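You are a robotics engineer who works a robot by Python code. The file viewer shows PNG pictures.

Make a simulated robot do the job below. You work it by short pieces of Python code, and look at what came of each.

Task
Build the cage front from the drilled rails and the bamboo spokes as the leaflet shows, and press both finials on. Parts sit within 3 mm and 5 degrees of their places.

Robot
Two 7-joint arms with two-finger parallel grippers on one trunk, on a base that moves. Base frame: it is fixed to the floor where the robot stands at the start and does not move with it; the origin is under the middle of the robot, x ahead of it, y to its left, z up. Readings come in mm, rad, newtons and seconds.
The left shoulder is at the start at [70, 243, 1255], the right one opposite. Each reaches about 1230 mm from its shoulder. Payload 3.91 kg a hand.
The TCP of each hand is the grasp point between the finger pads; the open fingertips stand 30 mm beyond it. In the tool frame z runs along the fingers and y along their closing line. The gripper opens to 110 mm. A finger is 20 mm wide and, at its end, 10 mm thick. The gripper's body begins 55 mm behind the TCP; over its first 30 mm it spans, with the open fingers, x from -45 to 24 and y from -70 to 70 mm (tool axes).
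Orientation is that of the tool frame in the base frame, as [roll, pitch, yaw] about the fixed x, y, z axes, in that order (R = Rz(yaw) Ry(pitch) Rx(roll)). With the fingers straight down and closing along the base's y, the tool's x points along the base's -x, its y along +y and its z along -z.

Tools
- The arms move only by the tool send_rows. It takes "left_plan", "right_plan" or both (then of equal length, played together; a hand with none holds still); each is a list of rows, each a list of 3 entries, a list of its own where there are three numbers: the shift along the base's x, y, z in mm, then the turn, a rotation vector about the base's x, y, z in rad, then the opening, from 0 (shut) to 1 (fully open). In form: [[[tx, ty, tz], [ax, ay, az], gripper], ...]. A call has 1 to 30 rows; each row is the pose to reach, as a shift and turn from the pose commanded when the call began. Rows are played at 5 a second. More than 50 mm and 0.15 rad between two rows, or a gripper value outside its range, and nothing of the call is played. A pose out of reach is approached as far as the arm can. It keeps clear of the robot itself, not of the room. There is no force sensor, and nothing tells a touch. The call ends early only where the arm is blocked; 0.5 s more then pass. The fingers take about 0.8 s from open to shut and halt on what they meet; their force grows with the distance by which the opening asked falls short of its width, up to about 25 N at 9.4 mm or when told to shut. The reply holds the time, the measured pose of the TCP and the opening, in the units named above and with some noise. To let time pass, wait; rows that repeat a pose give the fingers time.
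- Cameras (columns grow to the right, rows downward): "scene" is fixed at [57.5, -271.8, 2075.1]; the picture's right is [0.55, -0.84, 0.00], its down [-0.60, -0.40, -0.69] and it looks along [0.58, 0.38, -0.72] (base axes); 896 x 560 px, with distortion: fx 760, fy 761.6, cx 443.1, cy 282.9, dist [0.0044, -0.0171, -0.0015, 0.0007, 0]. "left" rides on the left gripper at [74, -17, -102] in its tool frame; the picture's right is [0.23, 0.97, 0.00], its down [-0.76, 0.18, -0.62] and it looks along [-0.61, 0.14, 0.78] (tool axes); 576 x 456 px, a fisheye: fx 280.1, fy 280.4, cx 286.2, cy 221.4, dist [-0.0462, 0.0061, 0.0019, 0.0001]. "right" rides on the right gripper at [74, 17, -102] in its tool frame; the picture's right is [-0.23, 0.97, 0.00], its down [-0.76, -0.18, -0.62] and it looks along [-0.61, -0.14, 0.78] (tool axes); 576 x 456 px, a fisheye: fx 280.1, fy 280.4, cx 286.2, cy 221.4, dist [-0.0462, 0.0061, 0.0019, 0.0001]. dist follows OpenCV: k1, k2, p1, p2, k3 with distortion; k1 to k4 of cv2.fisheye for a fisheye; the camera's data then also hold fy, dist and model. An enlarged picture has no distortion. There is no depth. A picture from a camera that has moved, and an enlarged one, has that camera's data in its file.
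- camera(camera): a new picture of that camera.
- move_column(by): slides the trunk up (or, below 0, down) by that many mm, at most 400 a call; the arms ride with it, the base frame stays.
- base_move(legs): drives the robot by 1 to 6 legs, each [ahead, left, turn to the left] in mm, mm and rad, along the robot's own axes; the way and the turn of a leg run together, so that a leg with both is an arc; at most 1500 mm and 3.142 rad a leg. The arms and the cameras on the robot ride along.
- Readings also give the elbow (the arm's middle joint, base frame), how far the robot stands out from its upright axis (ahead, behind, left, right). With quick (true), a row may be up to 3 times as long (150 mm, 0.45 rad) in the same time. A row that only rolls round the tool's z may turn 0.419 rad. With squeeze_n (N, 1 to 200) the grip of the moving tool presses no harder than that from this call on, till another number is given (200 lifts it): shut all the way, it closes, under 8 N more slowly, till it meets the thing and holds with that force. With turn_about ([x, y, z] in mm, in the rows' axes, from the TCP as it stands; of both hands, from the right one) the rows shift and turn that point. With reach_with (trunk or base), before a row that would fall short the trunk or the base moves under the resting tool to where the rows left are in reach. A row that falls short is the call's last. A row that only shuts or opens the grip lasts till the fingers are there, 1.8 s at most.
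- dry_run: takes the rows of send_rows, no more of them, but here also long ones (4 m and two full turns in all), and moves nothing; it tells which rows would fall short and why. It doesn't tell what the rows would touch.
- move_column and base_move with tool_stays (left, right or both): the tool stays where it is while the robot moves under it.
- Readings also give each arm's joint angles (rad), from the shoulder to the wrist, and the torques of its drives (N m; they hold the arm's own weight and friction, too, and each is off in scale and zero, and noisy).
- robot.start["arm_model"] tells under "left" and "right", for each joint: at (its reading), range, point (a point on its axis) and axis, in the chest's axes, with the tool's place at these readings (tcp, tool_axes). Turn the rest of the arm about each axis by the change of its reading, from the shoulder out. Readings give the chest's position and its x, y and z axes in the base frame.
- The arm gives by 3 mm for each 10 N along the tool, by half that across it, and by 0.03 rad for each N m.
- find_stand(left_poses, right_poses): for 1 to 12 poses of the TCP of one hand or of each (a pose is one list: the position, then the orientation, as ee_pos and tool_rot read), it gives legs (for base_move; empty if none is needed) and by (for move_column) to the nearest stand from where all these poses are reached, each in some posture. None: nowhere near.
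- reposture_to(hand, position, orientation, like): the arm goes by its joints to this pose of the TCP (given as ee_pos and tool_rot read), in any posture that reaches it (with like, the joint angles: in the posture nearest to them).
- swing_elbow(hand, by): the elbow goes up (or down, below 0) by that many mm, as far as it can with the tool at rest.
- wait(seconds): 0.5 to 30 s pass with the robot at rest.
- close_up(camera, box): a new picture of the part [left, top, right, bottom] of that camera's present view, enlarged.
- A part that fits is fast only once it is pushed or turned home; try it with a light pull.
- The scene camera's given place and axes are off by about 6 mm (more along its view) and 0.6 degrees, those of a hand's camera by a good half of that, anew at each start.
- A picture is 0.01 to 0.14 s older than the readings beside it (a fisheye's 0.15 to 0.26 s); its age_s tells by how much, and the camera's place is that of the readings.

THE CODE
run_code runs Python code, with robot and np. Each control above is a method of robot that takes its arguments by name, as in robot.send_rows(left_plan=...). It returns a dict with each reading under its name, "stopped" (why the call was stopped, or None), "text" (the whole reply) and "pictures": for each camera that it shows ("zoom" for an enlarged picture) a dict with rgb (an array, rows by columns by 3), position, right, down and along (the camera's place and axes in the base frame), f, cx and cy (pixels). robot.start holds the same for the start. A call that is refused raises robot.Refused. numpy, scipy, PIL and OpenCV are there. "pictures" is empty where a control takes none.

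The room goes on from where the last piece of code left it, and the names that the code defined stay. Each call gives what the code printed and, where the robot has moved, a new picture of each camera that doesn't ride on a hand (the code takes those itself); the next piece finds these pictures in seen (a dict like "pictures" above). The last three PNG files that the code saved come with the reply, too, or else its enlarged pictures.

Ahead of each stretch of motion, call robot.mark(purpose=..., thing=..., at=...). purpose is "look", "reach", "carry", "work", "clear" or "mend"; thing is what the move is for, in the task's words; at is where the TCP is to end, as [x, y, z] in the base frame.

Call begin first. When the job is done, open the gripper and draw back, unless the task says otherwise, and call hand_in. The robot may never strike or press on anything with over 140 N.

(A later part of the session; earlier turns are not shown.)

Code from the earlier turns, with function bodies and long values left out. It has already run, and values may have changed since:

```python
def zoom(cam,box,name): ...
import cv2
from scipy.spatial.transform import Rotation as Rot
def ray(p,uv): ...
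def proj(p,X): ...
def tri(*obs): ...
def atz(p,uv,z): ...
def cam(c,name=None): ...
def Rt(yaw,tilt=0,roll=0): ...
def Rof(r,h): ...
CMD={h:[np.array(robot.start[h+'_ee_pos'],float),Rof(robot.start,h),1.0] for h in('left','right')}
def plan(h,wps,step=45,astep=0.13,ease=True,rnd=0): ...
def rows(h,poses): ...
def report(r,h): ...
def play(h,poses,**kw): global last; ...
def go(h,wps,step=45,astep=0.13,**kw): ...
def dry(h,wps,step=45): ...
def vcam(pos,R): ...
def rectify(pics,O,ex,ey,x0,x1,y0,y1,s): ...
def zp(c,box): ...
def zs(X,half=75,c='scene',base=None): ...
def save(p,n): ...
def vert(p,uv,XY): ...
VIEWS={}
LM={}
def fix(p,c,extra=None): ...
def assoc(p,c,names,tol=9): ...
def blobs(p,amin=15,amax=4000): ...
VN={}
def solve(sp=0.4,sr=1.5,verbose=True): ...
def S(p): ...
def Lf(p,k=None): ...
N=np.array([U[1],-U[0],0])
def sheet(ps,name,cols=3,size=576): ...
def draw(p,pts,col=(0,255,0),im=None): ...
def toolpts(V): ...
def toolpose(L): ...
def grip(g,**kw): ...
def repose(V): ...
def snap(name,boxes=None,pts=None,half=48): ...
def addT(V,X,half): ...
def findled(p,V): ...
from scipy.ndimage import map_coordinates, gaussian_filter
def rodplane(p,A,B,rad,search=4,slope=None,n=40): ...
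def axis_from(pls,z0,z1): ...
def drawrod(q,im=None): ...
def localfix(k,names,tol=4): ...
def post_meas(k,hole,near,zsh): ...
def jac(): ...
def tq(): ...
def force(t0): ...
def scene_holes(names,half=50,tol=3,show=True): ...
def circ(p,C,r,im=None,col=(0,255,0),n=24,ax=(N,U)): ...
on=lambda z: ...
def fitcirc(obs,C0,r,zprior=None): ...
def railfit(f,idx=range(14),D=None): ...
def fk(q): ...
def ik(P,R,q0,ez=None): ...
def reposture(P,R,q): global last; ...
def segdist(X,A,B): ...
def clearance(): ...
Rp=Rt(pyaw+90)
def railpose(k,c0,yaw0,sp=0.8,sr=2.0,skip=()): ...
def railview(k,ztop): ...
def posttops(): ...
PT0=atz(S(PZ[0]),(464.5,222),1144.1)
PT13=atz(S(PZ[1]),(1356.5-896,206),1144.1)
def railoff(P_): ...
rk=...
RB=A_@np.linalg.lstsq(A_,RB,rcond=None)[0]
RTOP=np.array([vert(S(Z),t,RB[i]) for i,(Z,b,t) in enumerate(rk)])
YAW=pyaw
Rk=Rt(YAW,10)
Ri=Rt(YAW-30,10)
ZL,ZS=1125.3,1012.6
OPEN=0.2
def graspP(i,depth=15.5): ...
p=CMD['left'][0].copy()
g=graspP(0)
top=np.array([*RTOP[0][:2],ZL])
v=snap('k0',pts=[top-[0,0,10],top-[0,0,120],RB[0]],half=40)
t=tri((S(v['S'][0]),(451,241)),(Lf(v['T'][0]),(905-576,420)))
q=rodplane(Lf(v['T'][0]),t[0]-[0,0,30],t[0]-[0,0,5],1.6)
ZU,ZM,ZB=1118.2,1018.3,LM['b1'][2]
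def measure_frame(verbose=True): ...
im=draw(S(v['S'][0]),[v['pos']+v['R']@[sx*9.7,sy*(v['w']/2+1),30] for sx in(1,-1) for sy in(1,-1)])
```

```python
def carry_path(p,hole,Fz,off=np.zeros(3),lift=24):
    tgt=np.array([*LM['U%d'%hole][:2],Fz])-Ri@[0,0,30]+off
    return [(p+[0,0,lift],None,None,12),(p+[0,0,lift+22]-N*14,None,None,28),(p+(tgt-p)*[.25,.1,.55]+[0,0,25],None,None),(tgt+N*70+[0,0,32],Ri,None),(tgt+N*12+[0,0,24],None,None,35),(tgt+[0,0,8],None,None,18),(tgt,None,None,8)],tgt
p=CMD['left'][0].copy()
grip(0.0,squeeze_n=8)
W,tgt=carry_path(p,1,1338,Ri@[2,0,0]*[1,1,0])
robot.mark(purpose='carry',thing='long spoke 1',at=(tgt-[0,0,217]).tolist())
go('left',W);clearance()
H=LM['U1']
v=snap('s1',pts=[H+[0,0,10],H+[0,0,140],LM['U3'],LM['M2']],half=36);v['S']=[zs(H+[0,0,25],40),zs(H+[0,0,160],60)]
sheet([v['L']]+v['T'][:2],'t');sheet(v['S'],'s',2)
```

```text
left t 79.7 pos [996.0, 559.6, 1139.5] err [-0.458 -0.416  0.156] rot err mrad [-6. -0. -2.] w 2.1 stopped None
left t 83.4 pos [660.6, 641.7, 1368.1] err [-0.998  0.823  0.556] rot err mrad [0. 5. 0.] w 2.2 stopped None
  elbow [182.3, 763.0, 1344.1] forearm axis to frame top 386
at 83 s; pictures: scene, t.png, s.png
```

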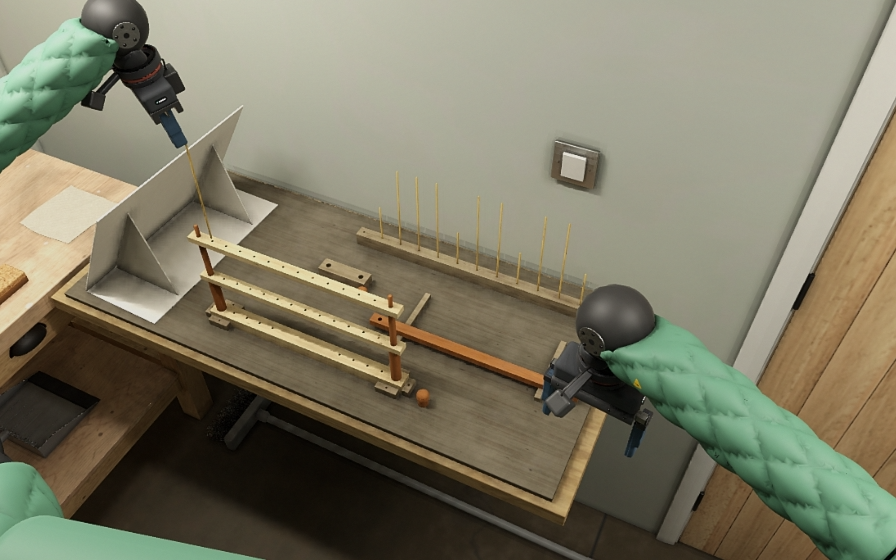

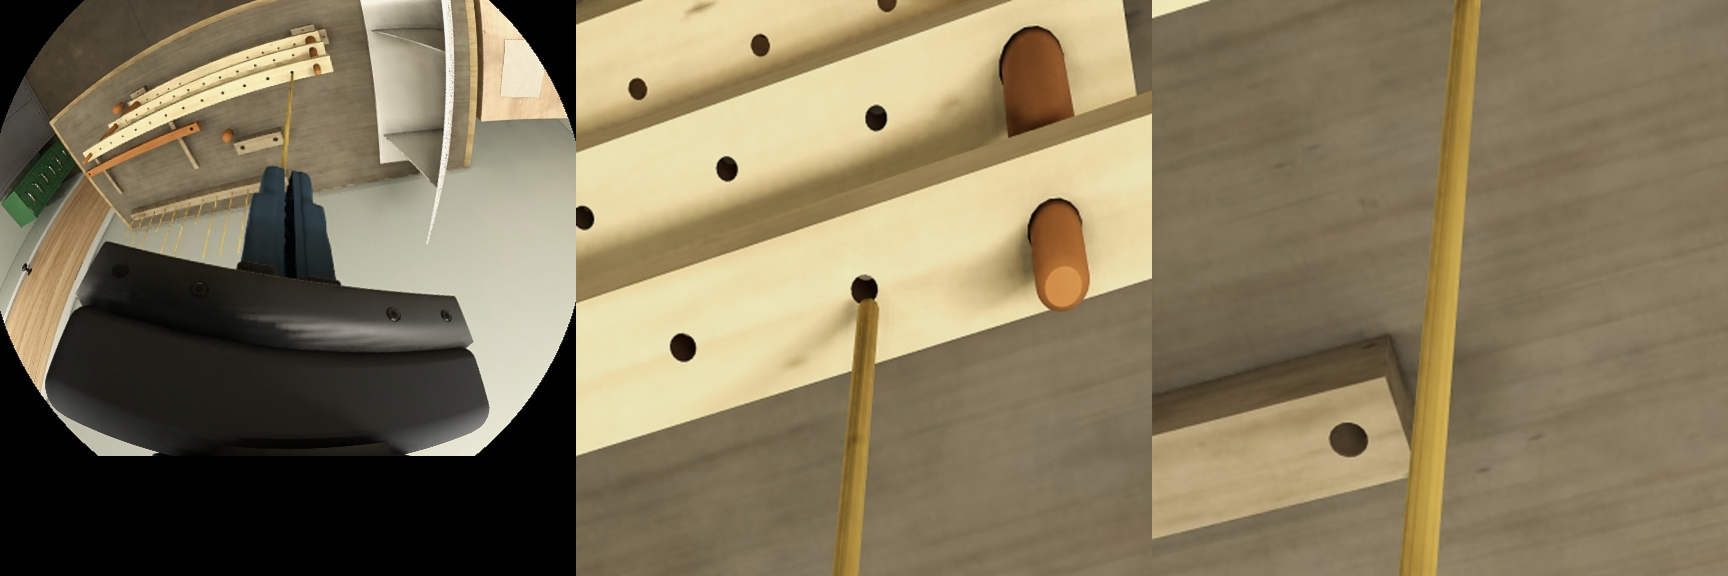

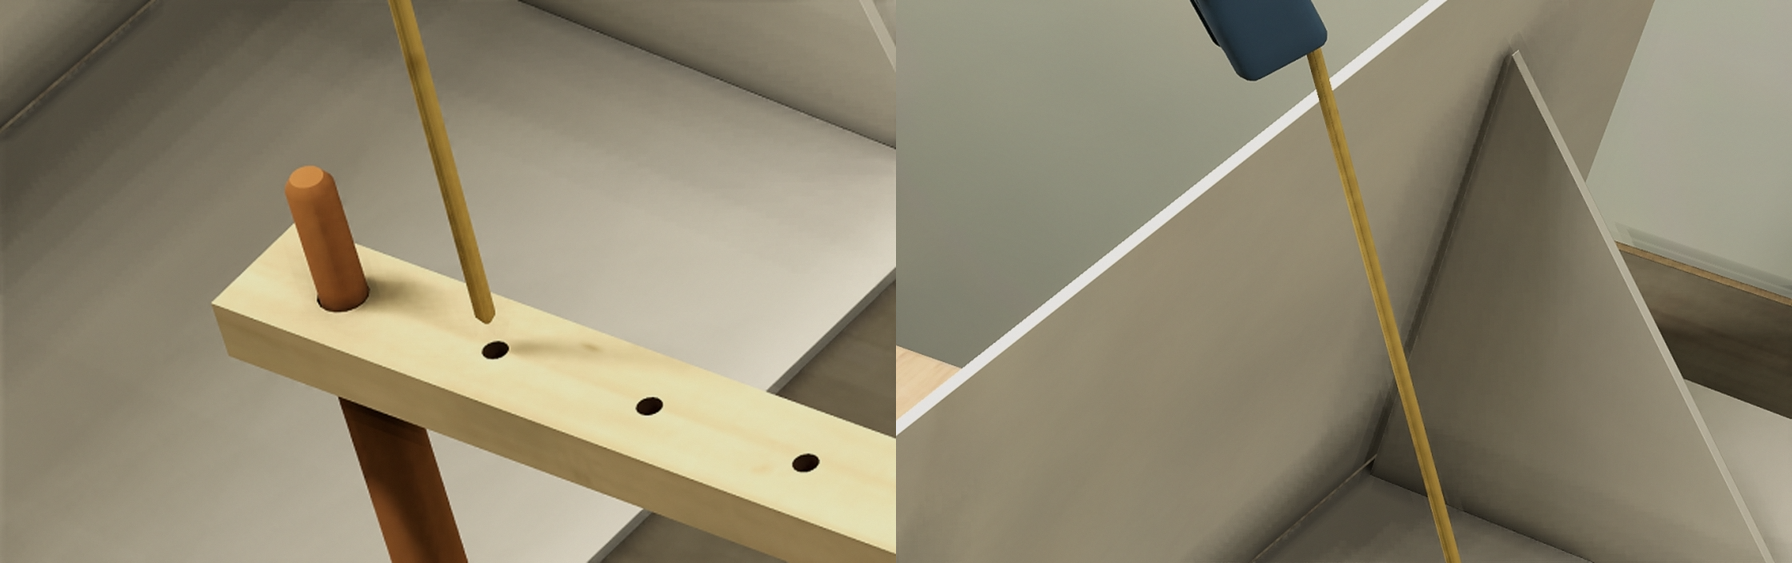

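```python
FRAME=[f+str(i) for f in 'UM' for i in range(1,13) if f+str(i) not in('U8','M12')]+['B%d'%i for i in(1,2,3,4,9,10,11,12)]
DONE=set()
def tipz(p,a,b,zlo,zhi):
    """height at which the rod a-b ends, from its colour in picture p"""
    zsr=np.arange(zlo,zhi,0.1);Ps=a+(b-a)*((zsr-a[2])/(b[2]-a[2]))[:,None];uv=proj(p,Ps)
    im=p['rgb'].astype(np.float32);c=np.stack([map_coordinates(im[...,i],[uv[:,1],uv[:,0]],order=1) for i in range(3)],1)
    yel=((c[:,1]-c[:,2])/(c[:,1]+c[:,2]+20)>0.27)&(c[:,1]>45)&(c[:,0]<c[:,1]*1.5)
    k=len(zsr)-1;miss=0
    while k>0:
        if yel[k]: miss=0;lastk=k
        else: miss+=1
        if miss>8 and k<len(zsr)-40: break
        k-=1
    return zsr[lastk]
def spoke_meas(k,hole,zt,guess=None,search=6,show=True,findtip=True):
    H=LM['U%d'%hole];nb=[j for j in(hole+2,hole-2) if 0<j<13]
    v=snap(k,pts=[[H[0],H[1],ZU+5]]+[LM['M%d'%j] for j in nb[:2]],half=36)
    F=v['pos']+v['R']@[0,0,30]
    localfix(k,[n for n in FRAME if int(n[1:]) not in DONE],3.5)
    ga=np.array([H[0],H[1],zt]);gb=F.copy()
    if guess is not None: ga,gb=guess
    at=lambda z:ga+(gb-ga)*(z-ga[2])/(gb[2]-ga[2])
    z0=max(zt,ZU)+5;z1=F[2]-30;zm=min(z0+60,z1)
    T1=addT(v,at((z0+z1)/2+10),44)
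    v['S']=[zs(at(z0+15),40),zs(at((z0+z1)/2+15),75)]
    pls=[rodplane(S(v['S'][0]),at(z0+3),at(zm),1.6,search,2.0,30),rodplane(S(v['S'][1]),at(z0+10),at(F[2]-12),1.6,search,3.5,40),
         rodplane(Lf(v['T'][0],k),at(z0+8),at(zm+10),1.6,search,2.0,30),rodplane(Lf(T1,k),at(z0+10),at(z1),1.6,search,3.5,40)]
    a,b,e=axis_from(pls,ZU,F[2])
    tz=tipz(S(v['S'][0]),a,b,zt-9,zt+16)+0.6 if findtip else zt
    on=lambda z:a+(b-a)*(z-a[2])/(b[2]-a[2])
    tip=on(tz);lean=(b-a)[:2]/(b[2]-a[2])
    print('  tip',tip.round(2),'off hole',(tip-H).round(2),'lean mrad',(lean*1000).round(1),'top off',(b-H)[:2].round(2),'fit',np.abs(e).max(),[round(float(q['r']),2) for q in pls],'below fingers',round(F[2]+VN[k][2]-tz,1))
    if show: sheet([drawrod(pls[0],draw(pls[0]['p'],[tip,H],(255,0,0))),drawrod(pls[1]),drawrod(pls[2],draw(pls[2]['p'],[tip,H],(255,0,0))),drawrod(pls[3])],'t',2)
    return dict(tip=tip,a=a,b=b,lean=lean,H=H,e=np.abs(e).max(),F=F+VN[k][:3],k=k)
m=spoke_meas('s1',1,1124.5)
```

```text
view s1 ['B2', 'B3', 'B4', 'M1', 'M2', 'M3', 'M4', 'M5', 'U2', 'U3', 'U4'] [ 0.9  0.5 -0.6 -3.   1.2 -0.5] res 0.24
  tip [ 668.97  639.   1124.  ] off hole [0.74 0.86 5.8 ] lean mrad [18.9 -9.1] top off [ 4.78 -1.09] fit 0.03 [1.6, 1.65, 1.65, 1.6] below fingers 214.0
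at 83 s; pictures: t.png
```

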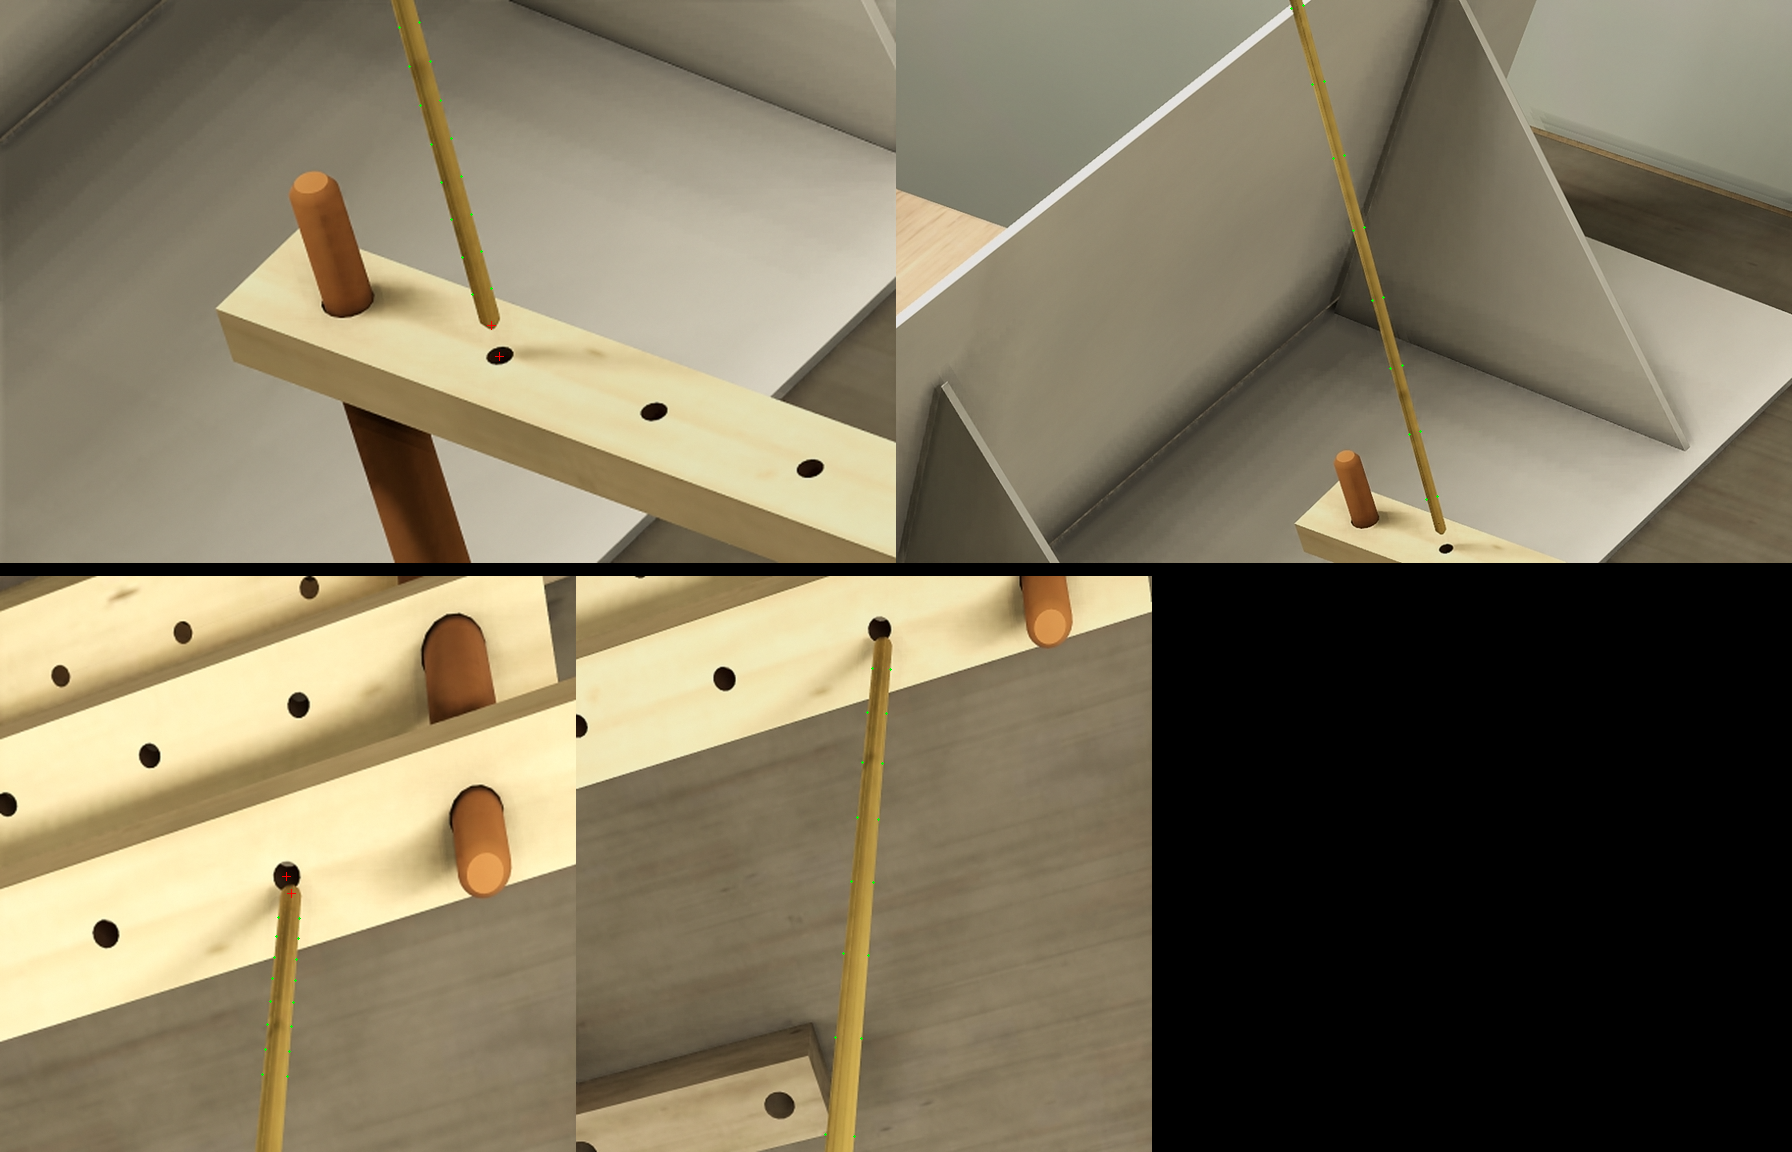

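```python
v=VIEWS['s1'];q=addT(v,m['F']+[0,0,8],26);qq=Lf(q,'s1')
on=lambda z:m['a']+(m['b']-m['a'])*(z-m['a'][2])/(m['b'][2]-m['a'][2])
im=(np.clip((q['rgb']/255.)**0.5,0,1)*255).astype(np.uint8)
im2=draw(qq,[on(m['F'][2]+d) for d in(0,5,10,15,20)],im=im)
Rv=Rot.from_rotvec(VN['s1'][3:]/1000).as_matrix()@v['R'];print(Rv.T@(on(m['F'][2])-m['F']))
s2=zs(m['F'],25);sheet([im,im2],'t');save(draw(S(s2),[m['F']+Rv@[sx*9.7,-2,0] for sx in(1,-1)]),'s')
```

```text
[-7.439 -0.32   1.282]
at 83 s; pictures: t.png, s.png
```

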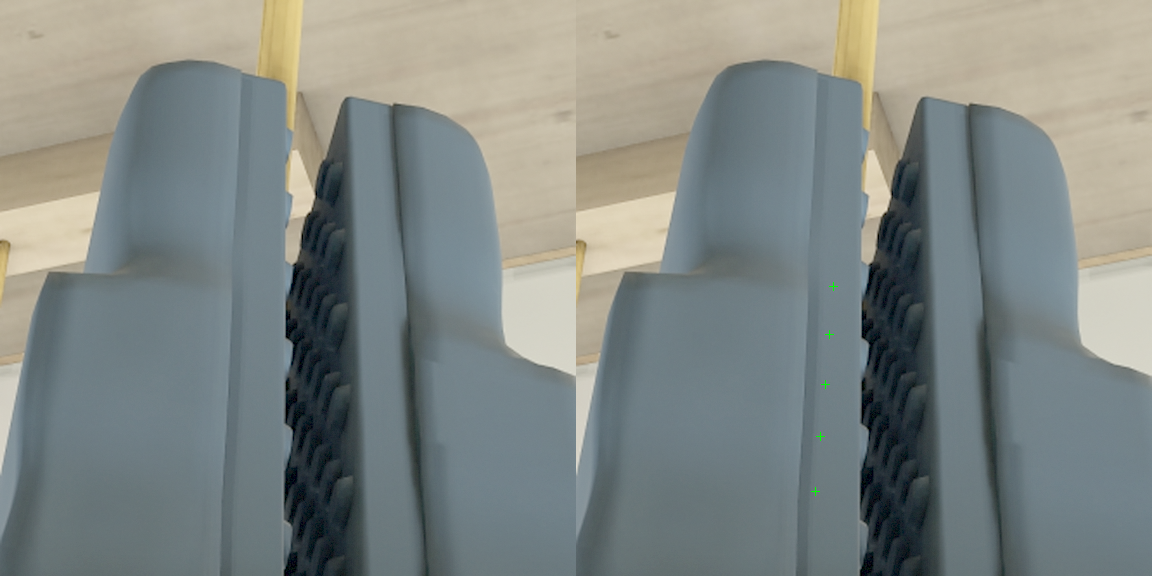

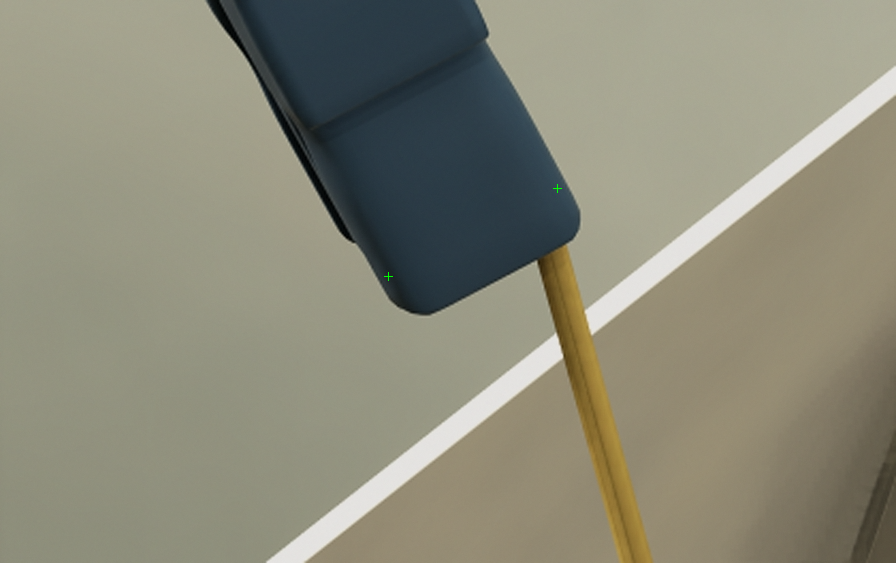

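```python
def align(m,dz,gain=1.0,rot=True):
    """pose that makes the spoke plumb with its tip dz over the hole"""
    p,R,g=CMD['left'];l=m['lean']*(gain if rot else 0)
    Q=Rot.from_rotvec([l[1],-l[0],0]).as_matrix();arm=(m['F']-R@[0,0,30])-m['tip']
    return p+(m['H']+[0,0,dz]-m['tip'])*[gain,gain,1]+(Q@arm-arm),Q@R
P,R=align(m,2.0)
robot.mark(purpose='work',thing='long spoke 1',at=(P-[0,0,210]).tolist())
go('left',[(P+[0,0,1.5],R,None,4),(P,R,None,3)])
m=spoke_meas('s1b',1,ZU+2)
```

```text
left t 84.3 pos [655.3, 643.1, 1363.6] err [-0.971  0.871  0.082] rot err mrad [1. 2. 1.] w 2.2 stopped None
  view s1b ['B2', 'B3', 'B4', 'M1', 'M2', 'M3', 'M4', 'M5', 'U2', 'U3', 'U4'] [ 1.4 -0.1  0.5 -4.1  1.5  0.4] res 0.17
  tip [ 668.58  637.6  1120.7 ] off hole [ 0.34 -0.55  2.5 ] lean mrad [0.6 0.2] top off [ 0.47 -0.51] fit 0.05 [1.65, 1.65, 1.65, 1.6] below fingers 214.0
at 84 s; pictures: scene, t.png
```

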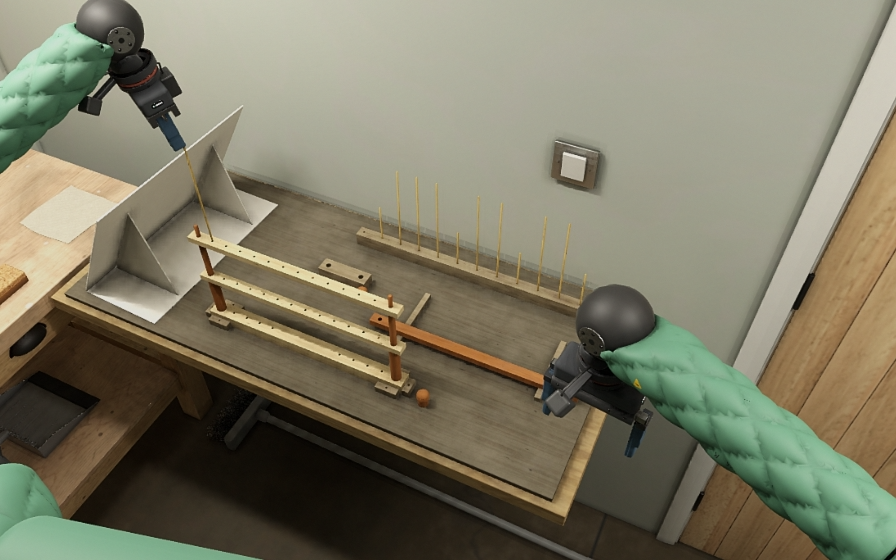

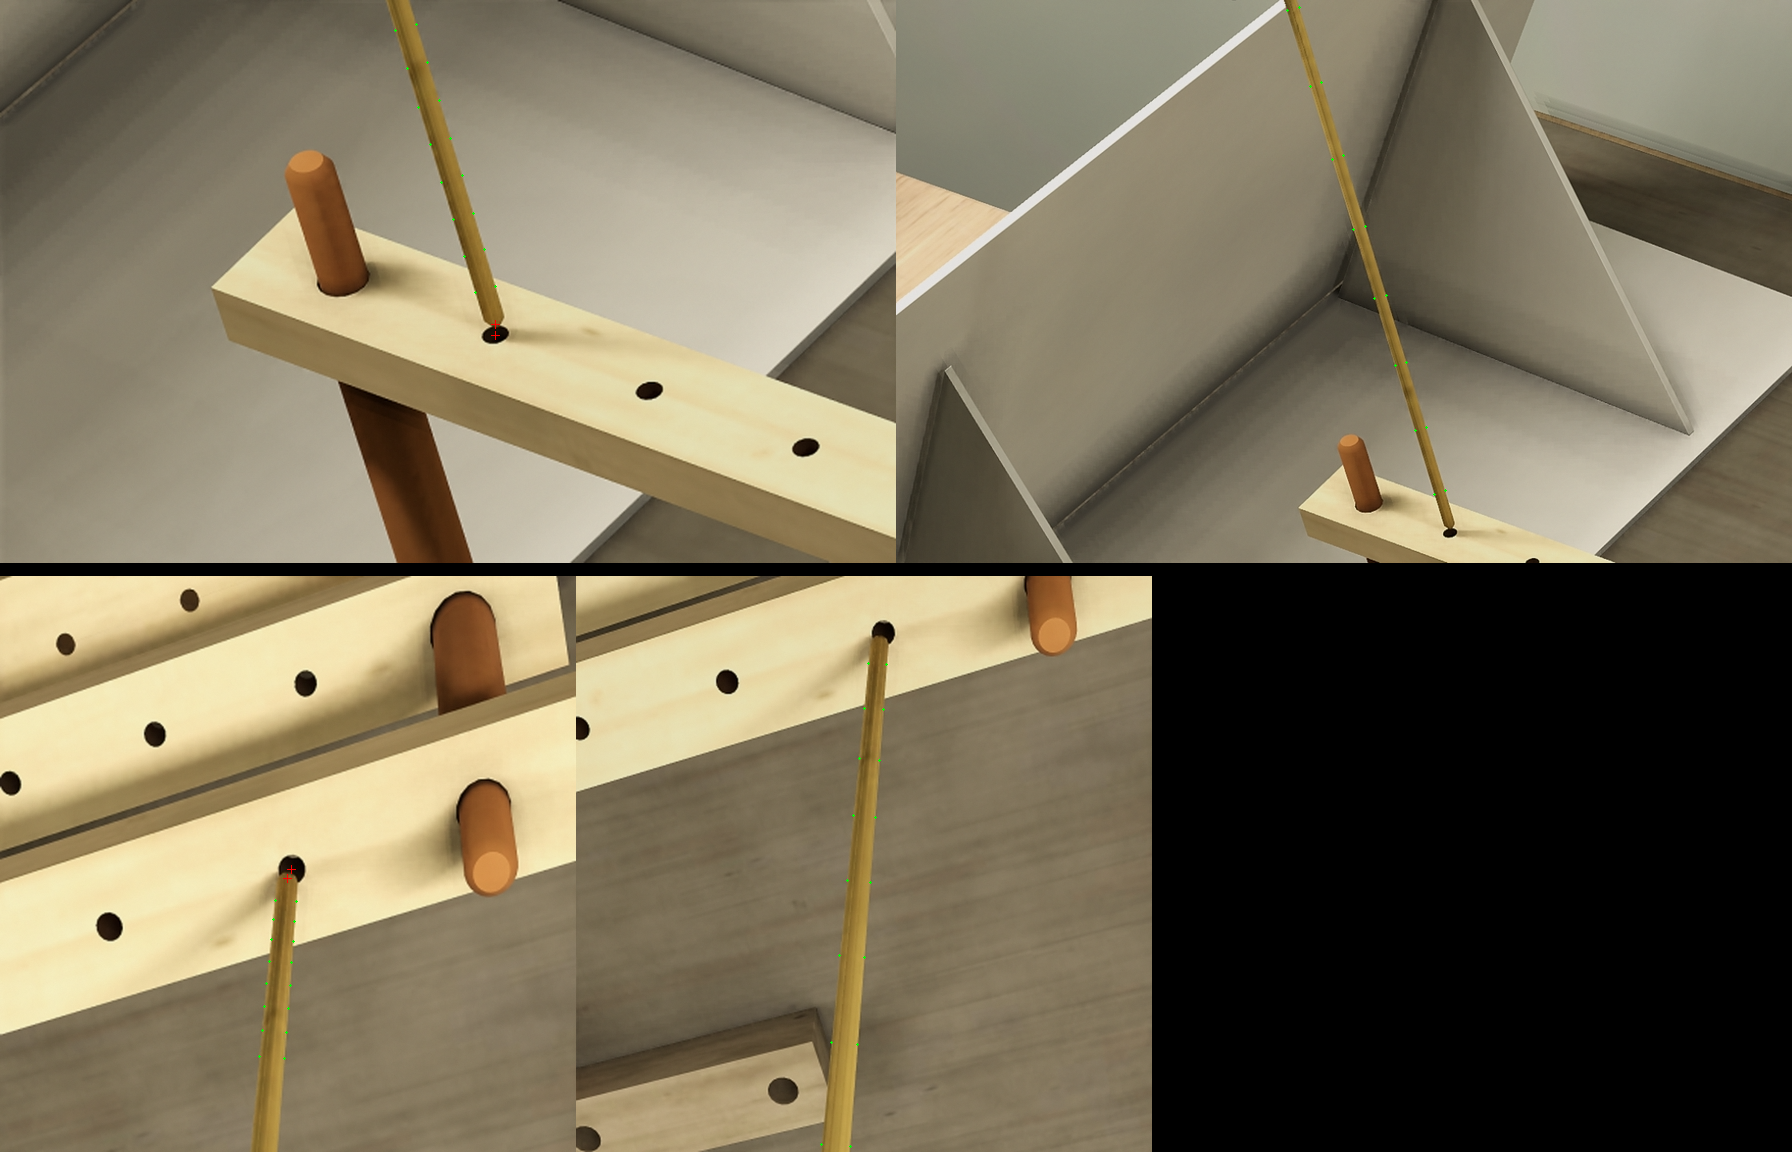

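```python
def low_meas(k,hole,zt,show=True):
    H=LM['M%d'%hole];nb=[j for j in(hole+2,hole-2) if 0<j<13]
    v=snap(k,pts=[H+[0,0,25]]+[LM['M%d'%j] for j in nb[:2]],half=36)
    F=v['pos']+v['R']@[0,0,30]
    localfix(k,[n for n in FRAME if int(n[1:]) not in DONE and n!='U%d'%hole],3.5)
    at=lambda z:np.array([H[0],H[1],z])
    v['S']=[zs(at(zt+30),40)]
    pls=[rodplane(S(v['S'][0]),at(zt+5),at(1085),1.6,4,1.5,30),rodplane(Lf(v['T'][0],k),at(zt+8),at(1072),1.6,4,1.5,30)]
    if F[2]>ZU+60:
        T1=addT(v,at((ZU+F[2])/2-10),44);v['S'].append(zs(at((ZU+F[2])/2),50))
        pls+=[rodplane(S(v['S'][1]),at(ZU+6),at(F[2]-14),1.6,4,2.5,30),rodplane(Lf(T1,k),at(ZU+8),at(F[2]-32),1.6,4,2.5,30)]
    a,b,e=axis_from(pls,ZM,F[2]);on=lambda z:a+(b-a)*(z-a[2])/(b[2]-a[2])
    tz=tipz(S(v['S'][0]),a,b,zt-6,zt+16)+0.6;tip=on(tz);lean=(b-a)[:2]/(b[2]-a[2])
    print('  tip',tip.round(2),'off hole',(tip-H).round(2),'at upper',(on(ZU)-LM['U%d'%hole])[:2].round(2),'top off',(b-H)[:2].round(2),'fit',np.abs(e).max(),[round(float(q['r']),2) for q in pls],'below fingers',round(F[2]+VN[k][2]-tz,1))
    if show: sheet([drawrod(pls[0],draw(pls[0]['p'],[tip,H],(255,0,0))),drawrod(pls[1],draw(pls[1]['p'],[tip,H],(255,0,0)))]+[drawrod(q) for q in pls[2:]],'t',2)
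    return dict(tip=tip,a=a,b=b,lean=lean,H=H,e=np.abs(e).max(),F=F+VN[k][:3],k=k)
p=CMD['left'][0].copy();d=(m['H']-m['tip'])*[.7,.7,0];dz=m['tip'][2]-ZM-4
go('left',[(p+d+[0,0,-1.5],None,None,3),(p+d+[0,0,-8],None,None,5),(p+d+[0,0,-dz+6],None,None,25),(p+d+[0,0,-dz],None,None,8)])
m=low_meas('s1c',1,ZM+4)
```

```text
left t 86.2 pos [656.6, 643.1, 1264.6] err [ 0.568  0.487 -0.518] rot err mrad [1. 2. 1.] w 2.2 stopped None
  view s1c ['B1', 'B2', 'B3', 'B4', 'M2', 'M3', 'M4'] [ 0.2  0.2  0.1 -4.8  2.7 -0.7] res 0.12
  tip [ 668.08  638.12 1021.7 ] off hole [-0.16  0.15  3.4 ] at upper [ 0.3  -0.17] top off [ 0.84 -0.17] fit 0.04 [1.65, 1.65, 1.65, 1.65] below fingers 213.5
at 86 s; pictures: scene, t.png
```

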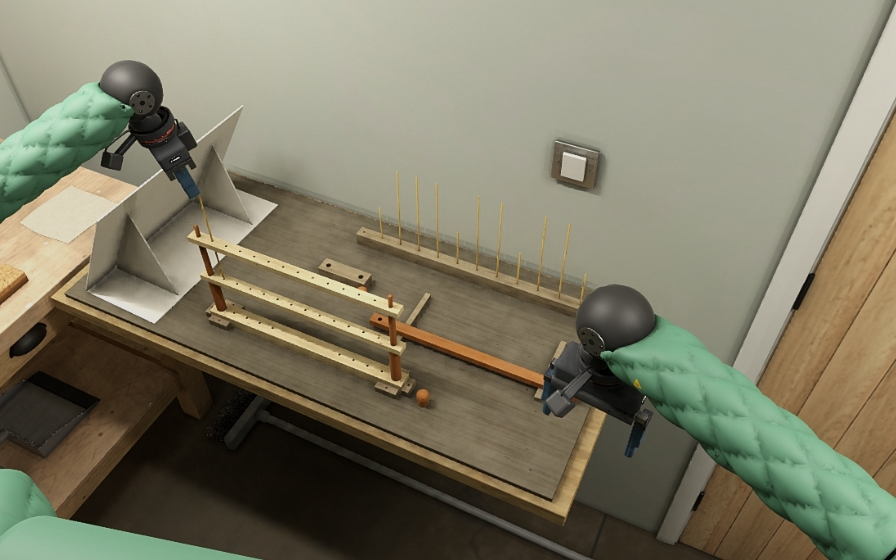

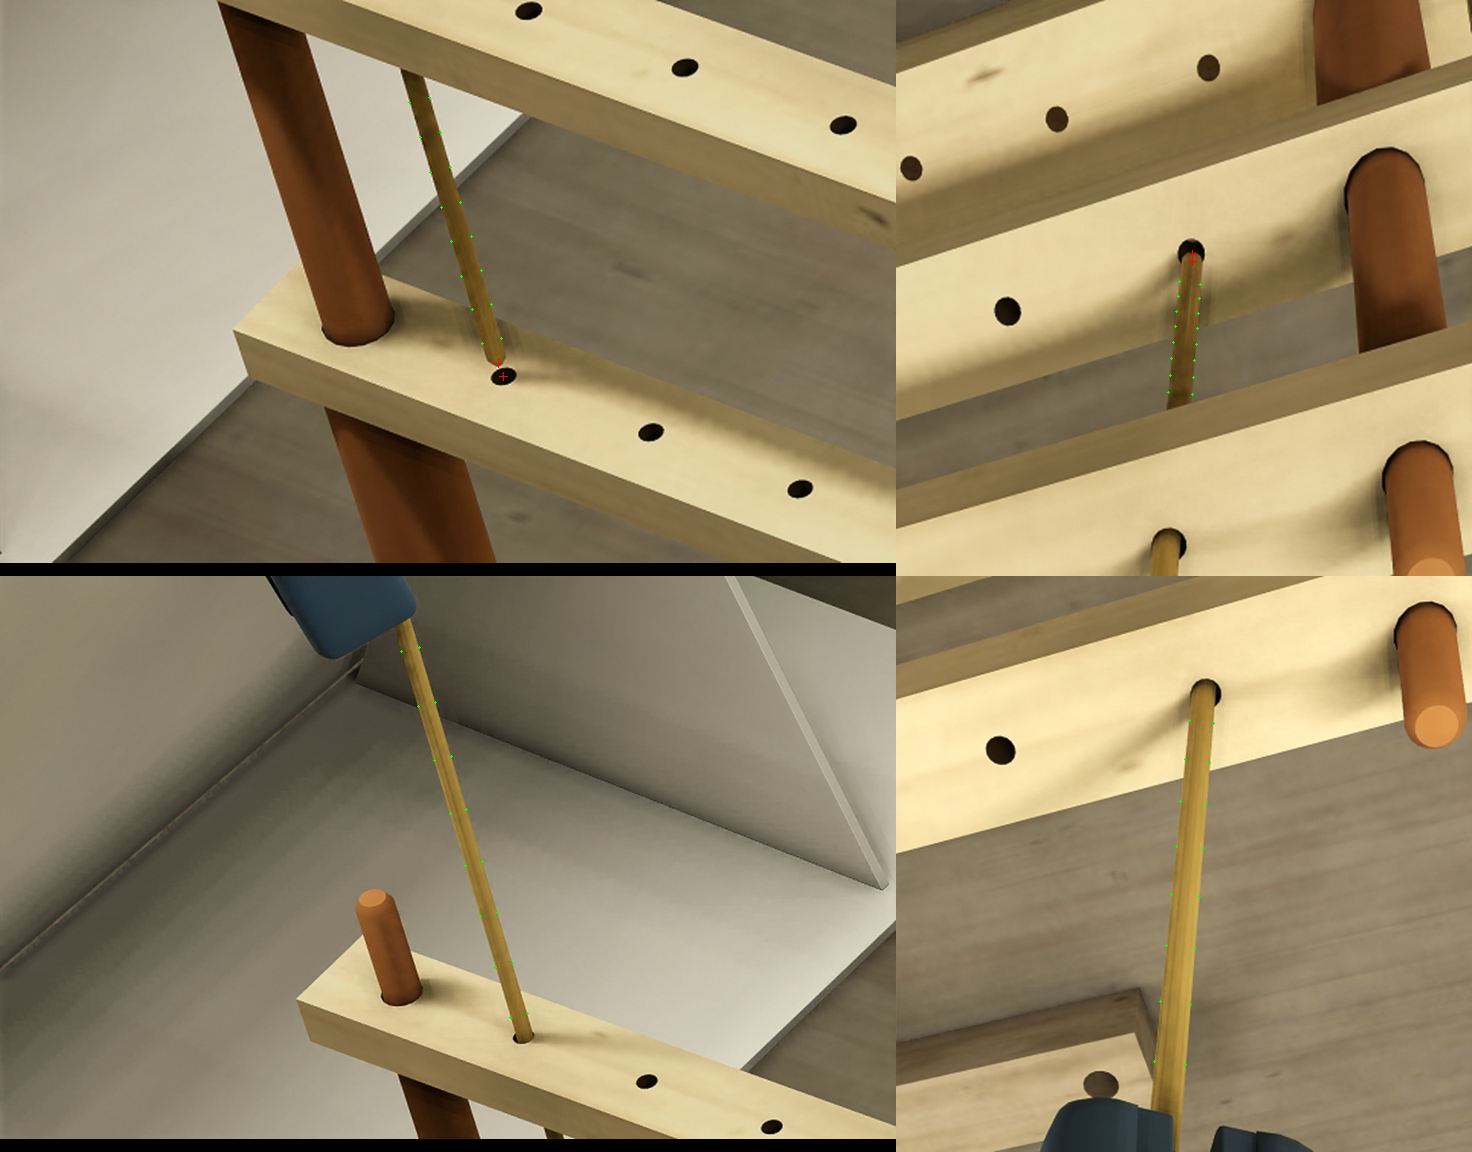

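```python
def feed(m,Fend=1122.2,corr=0.5):
    p=CMD['left'][0].copy();d=(m['H']-m['b'])*[corr,corr,0];dz=m['F'][2]-Fend;dzb=m['tip'][2]-ZB
    go('left',[(p+[0,0,-8],None,None,5),(p+d+[0,0,-dzb+8],None,None,25),(p+d+[0,0,-dz],None,None,6)])
feed(m)
def look_hole(hole):
    a=zs(LM['U%d'%hole]+[0,0,5],25);b=zs(LM['B%d'%hole]+[0,0,10],25);return a,b
sheet(look_hole(1),'s',2)
```

```text
left t 88.5 pos [655.9, 642.3, 1151.7] err [ 0.29  -0.399 -0.384] rot err mrad [1. 2. 1.] w 2.2 stopped None
at 89 s; pictures: scene, s.png
```

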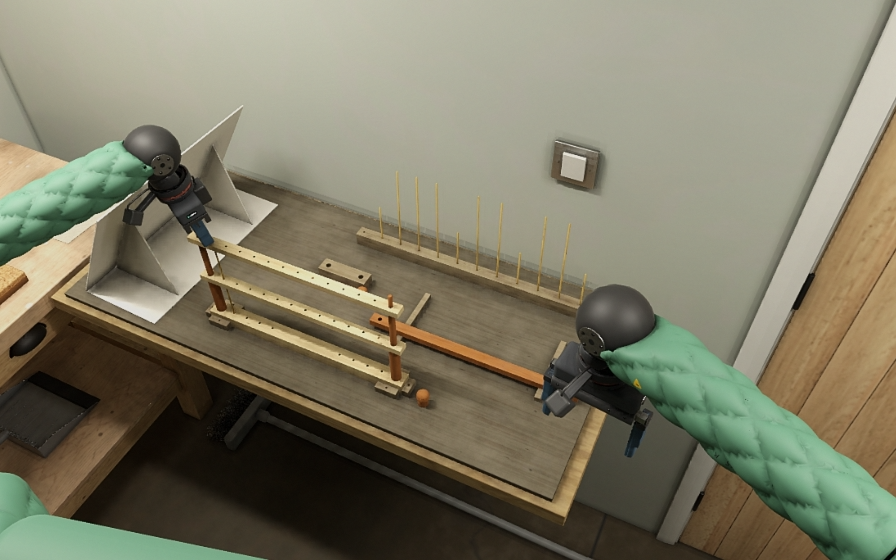

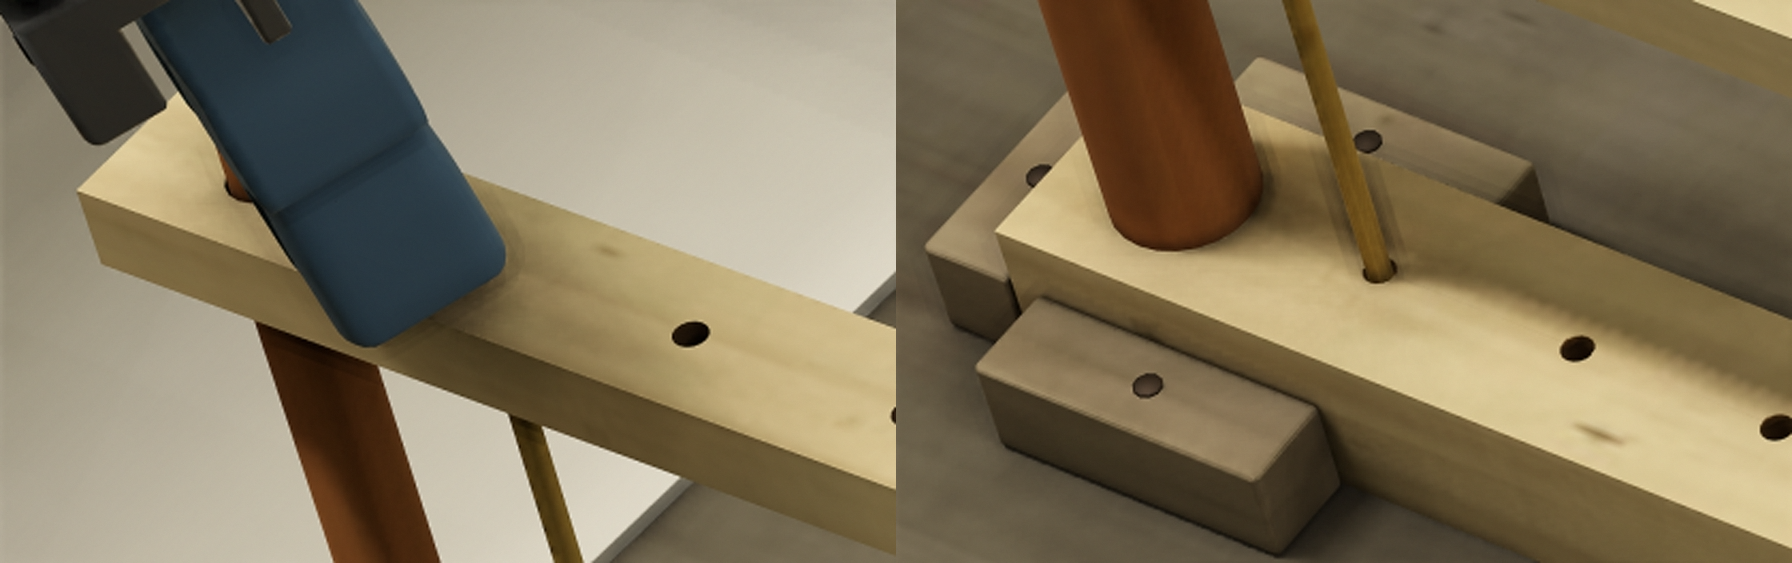

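```python
Lk=VIEWS['k0']['L']
im=cv2.resize(Lk['rgb'][30:200,0:320],None,fx=5,fy=5,interpolation=cv2.INTER_CUBIC)
q=Lf(Lk)
for X in list(RB)+list(RTOP):
    u,w=proj(q,X);cv2.drawMarker(im,(int((u+.5)*5),int((w-30+.5)*5)),(255,0,0),cv2.MARKER_CROSS,9,1)
save(im,'t')
for j,uv in [(1,(239,101)),(2,(130,177)),(3,(76,168)),(4,(35,161)),(5,(72,89))]:
    print(j,tri((S(rk[j][0]),rk[j][2]),(q,uv)),RTOP[j])
```

```text
1 (array([1012.1,  518.8, 1007.7]), [0.1, 0.1]) [1007.8  515.1 1012.6]
2 (array([1021.5,  474.3, 1118.3]), [0.5, 0.5]) [1014.3  469.  1124.7]
3 (array([1028.2,  430.6, 1117.5]), [0.4, 0.4]) [1019.6  424.5 1125.4]
4 (array([1033.5,  386.7, 1117.8]), [0.1, 0.1]) [1024.5  380.7 1126.4]
5 (array([1036.9,  336.8, 1007.7]), [0.2, 0.2]) [1031.7  333.6 1013.1]
at 89 s; pictures: t.png
```

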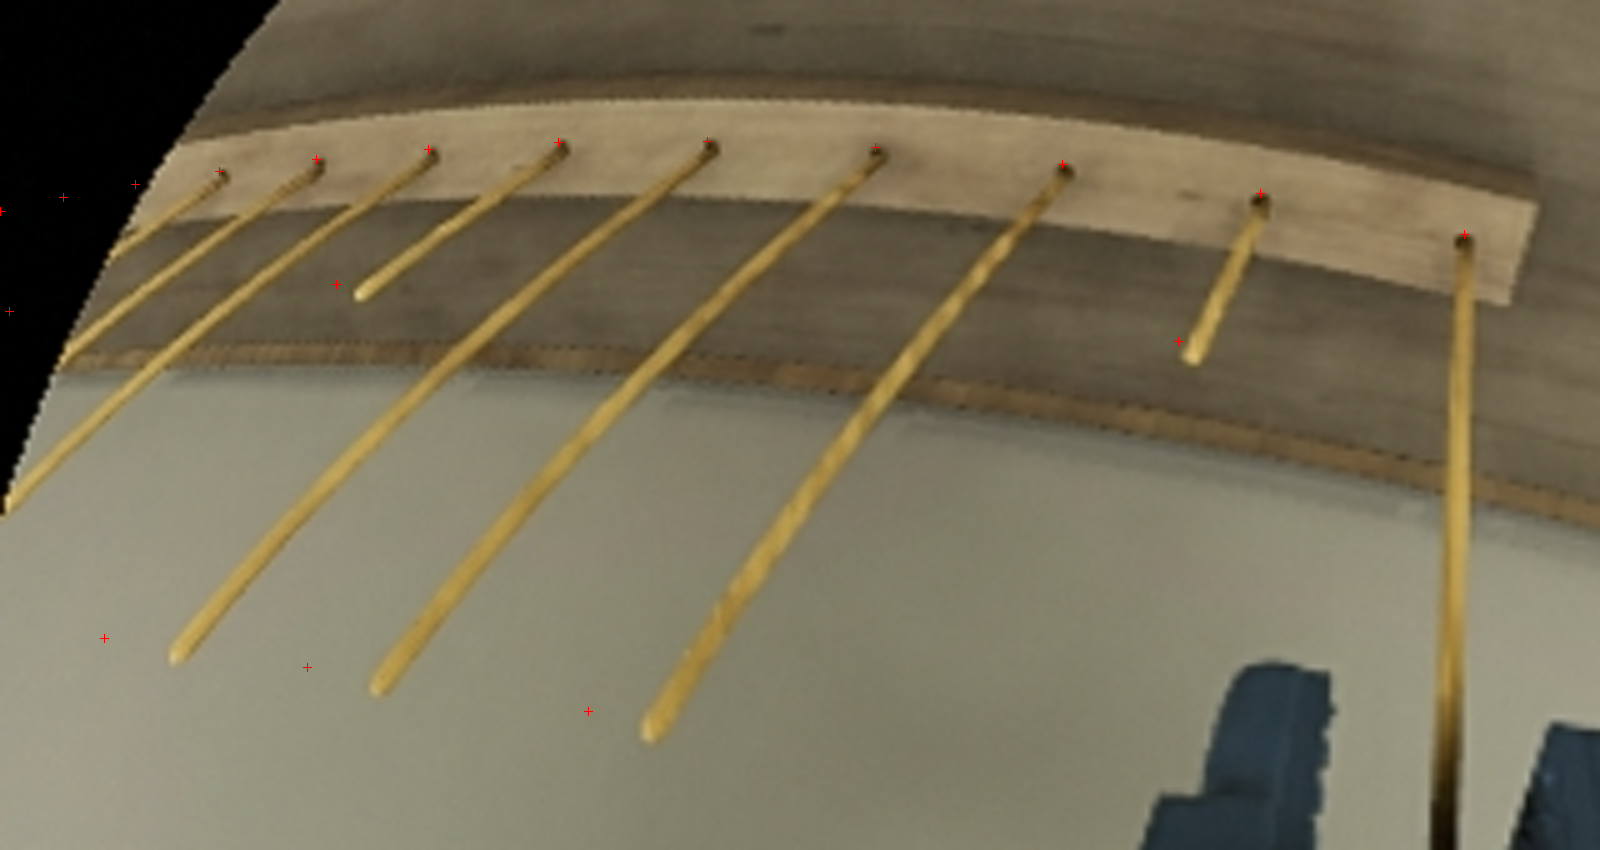

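```python
LONG=[0,2,3,4,6,7,9,10];SHORT=[1,5,8,11]
TOP={i:atz(S(rk[i][0]),rk[i][2],1118.5 if i in LONG else 1008.2) for i in range(12)}
print({i:(TOP[i]-RB[i])[:2].round(1).tolist() for i in TOP})
Ri=CMD['left'][1].copy();DONE.add(1)
def graspP(i,depth=13.5):
    d=TOP[i]-RB[i];d/=np.linalg.norm(d);return TOP[i]-d*depth-Rk@[0,0,30]
def release_and_reach(i,name,prev,depth=13.5):
    p=CMD['left'][0].copy();g=graspP(i,depth)
    robot.mark(purpose='clear',thing=prev,at=(p+[0,0,40]).tolist())
    grip(0.1)
    robot.mark(purpose='reach',thing=name,at=g.tolist())
    over=g+[0,0,48]-N*18
    W=[(p+[0,0,32],None,None,20),(p+[0,0,50]+N*35,None,None,40)]
    if g[2]<1100: W.append((np.array([*(p*.3+g*.7)[:2],1150]),Rk,OPEN))
    go('left',W+[(over,Rk,OPEN),(g+[0,0,20],None,None,30),(g,None,None,14)]);clearance()
    k='k%d'%i;v=snap(k,pts=[TOP[i]-[0,0,8]],half=40);v['S']=[zs(TOP[i],40)]
    return v
v=release_and_reach(2,'long spoke 2','long spoke 1')
a,b=look_hole(1)
sheet([a,b,draw(Lf(v['T'][0]),[TOP[2]]),draw(S(v['S'][0]),[TOP[2]])],'s',2)
```

```text
{0: [7.2, 5.6], 1: [4.2, 3.0], 2: [7.0, 4.0], 3: [6.9, 5.2], 4: [6.9, 7.3], 5: [4.4, 3.1], 6: [6.6, 7.2], 7: [7.3, 4.2], 8: [4.0, 1.9], 9: [7.2, 5.8], 10: [7.4, 4.4], 11: [4.3, 2.2]}
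left t 89.4 pos [655.2, 643.4, 1154.0] err [-0.41   0.701  1.916] rot err mrad [1. 4. 1.] w 10.5 stopped None
left t 93.0 pos [1014.7, 471.3, 1133.5] err [-0.253 -1.631 -1.056] rot err mrad [ 4.  0. -3.] w 21.7 stopped None
  elbow [479.6, 582.6, 1355.3] forearm axis to frame top 198
at 93 s; pictures: scene, s.png
```

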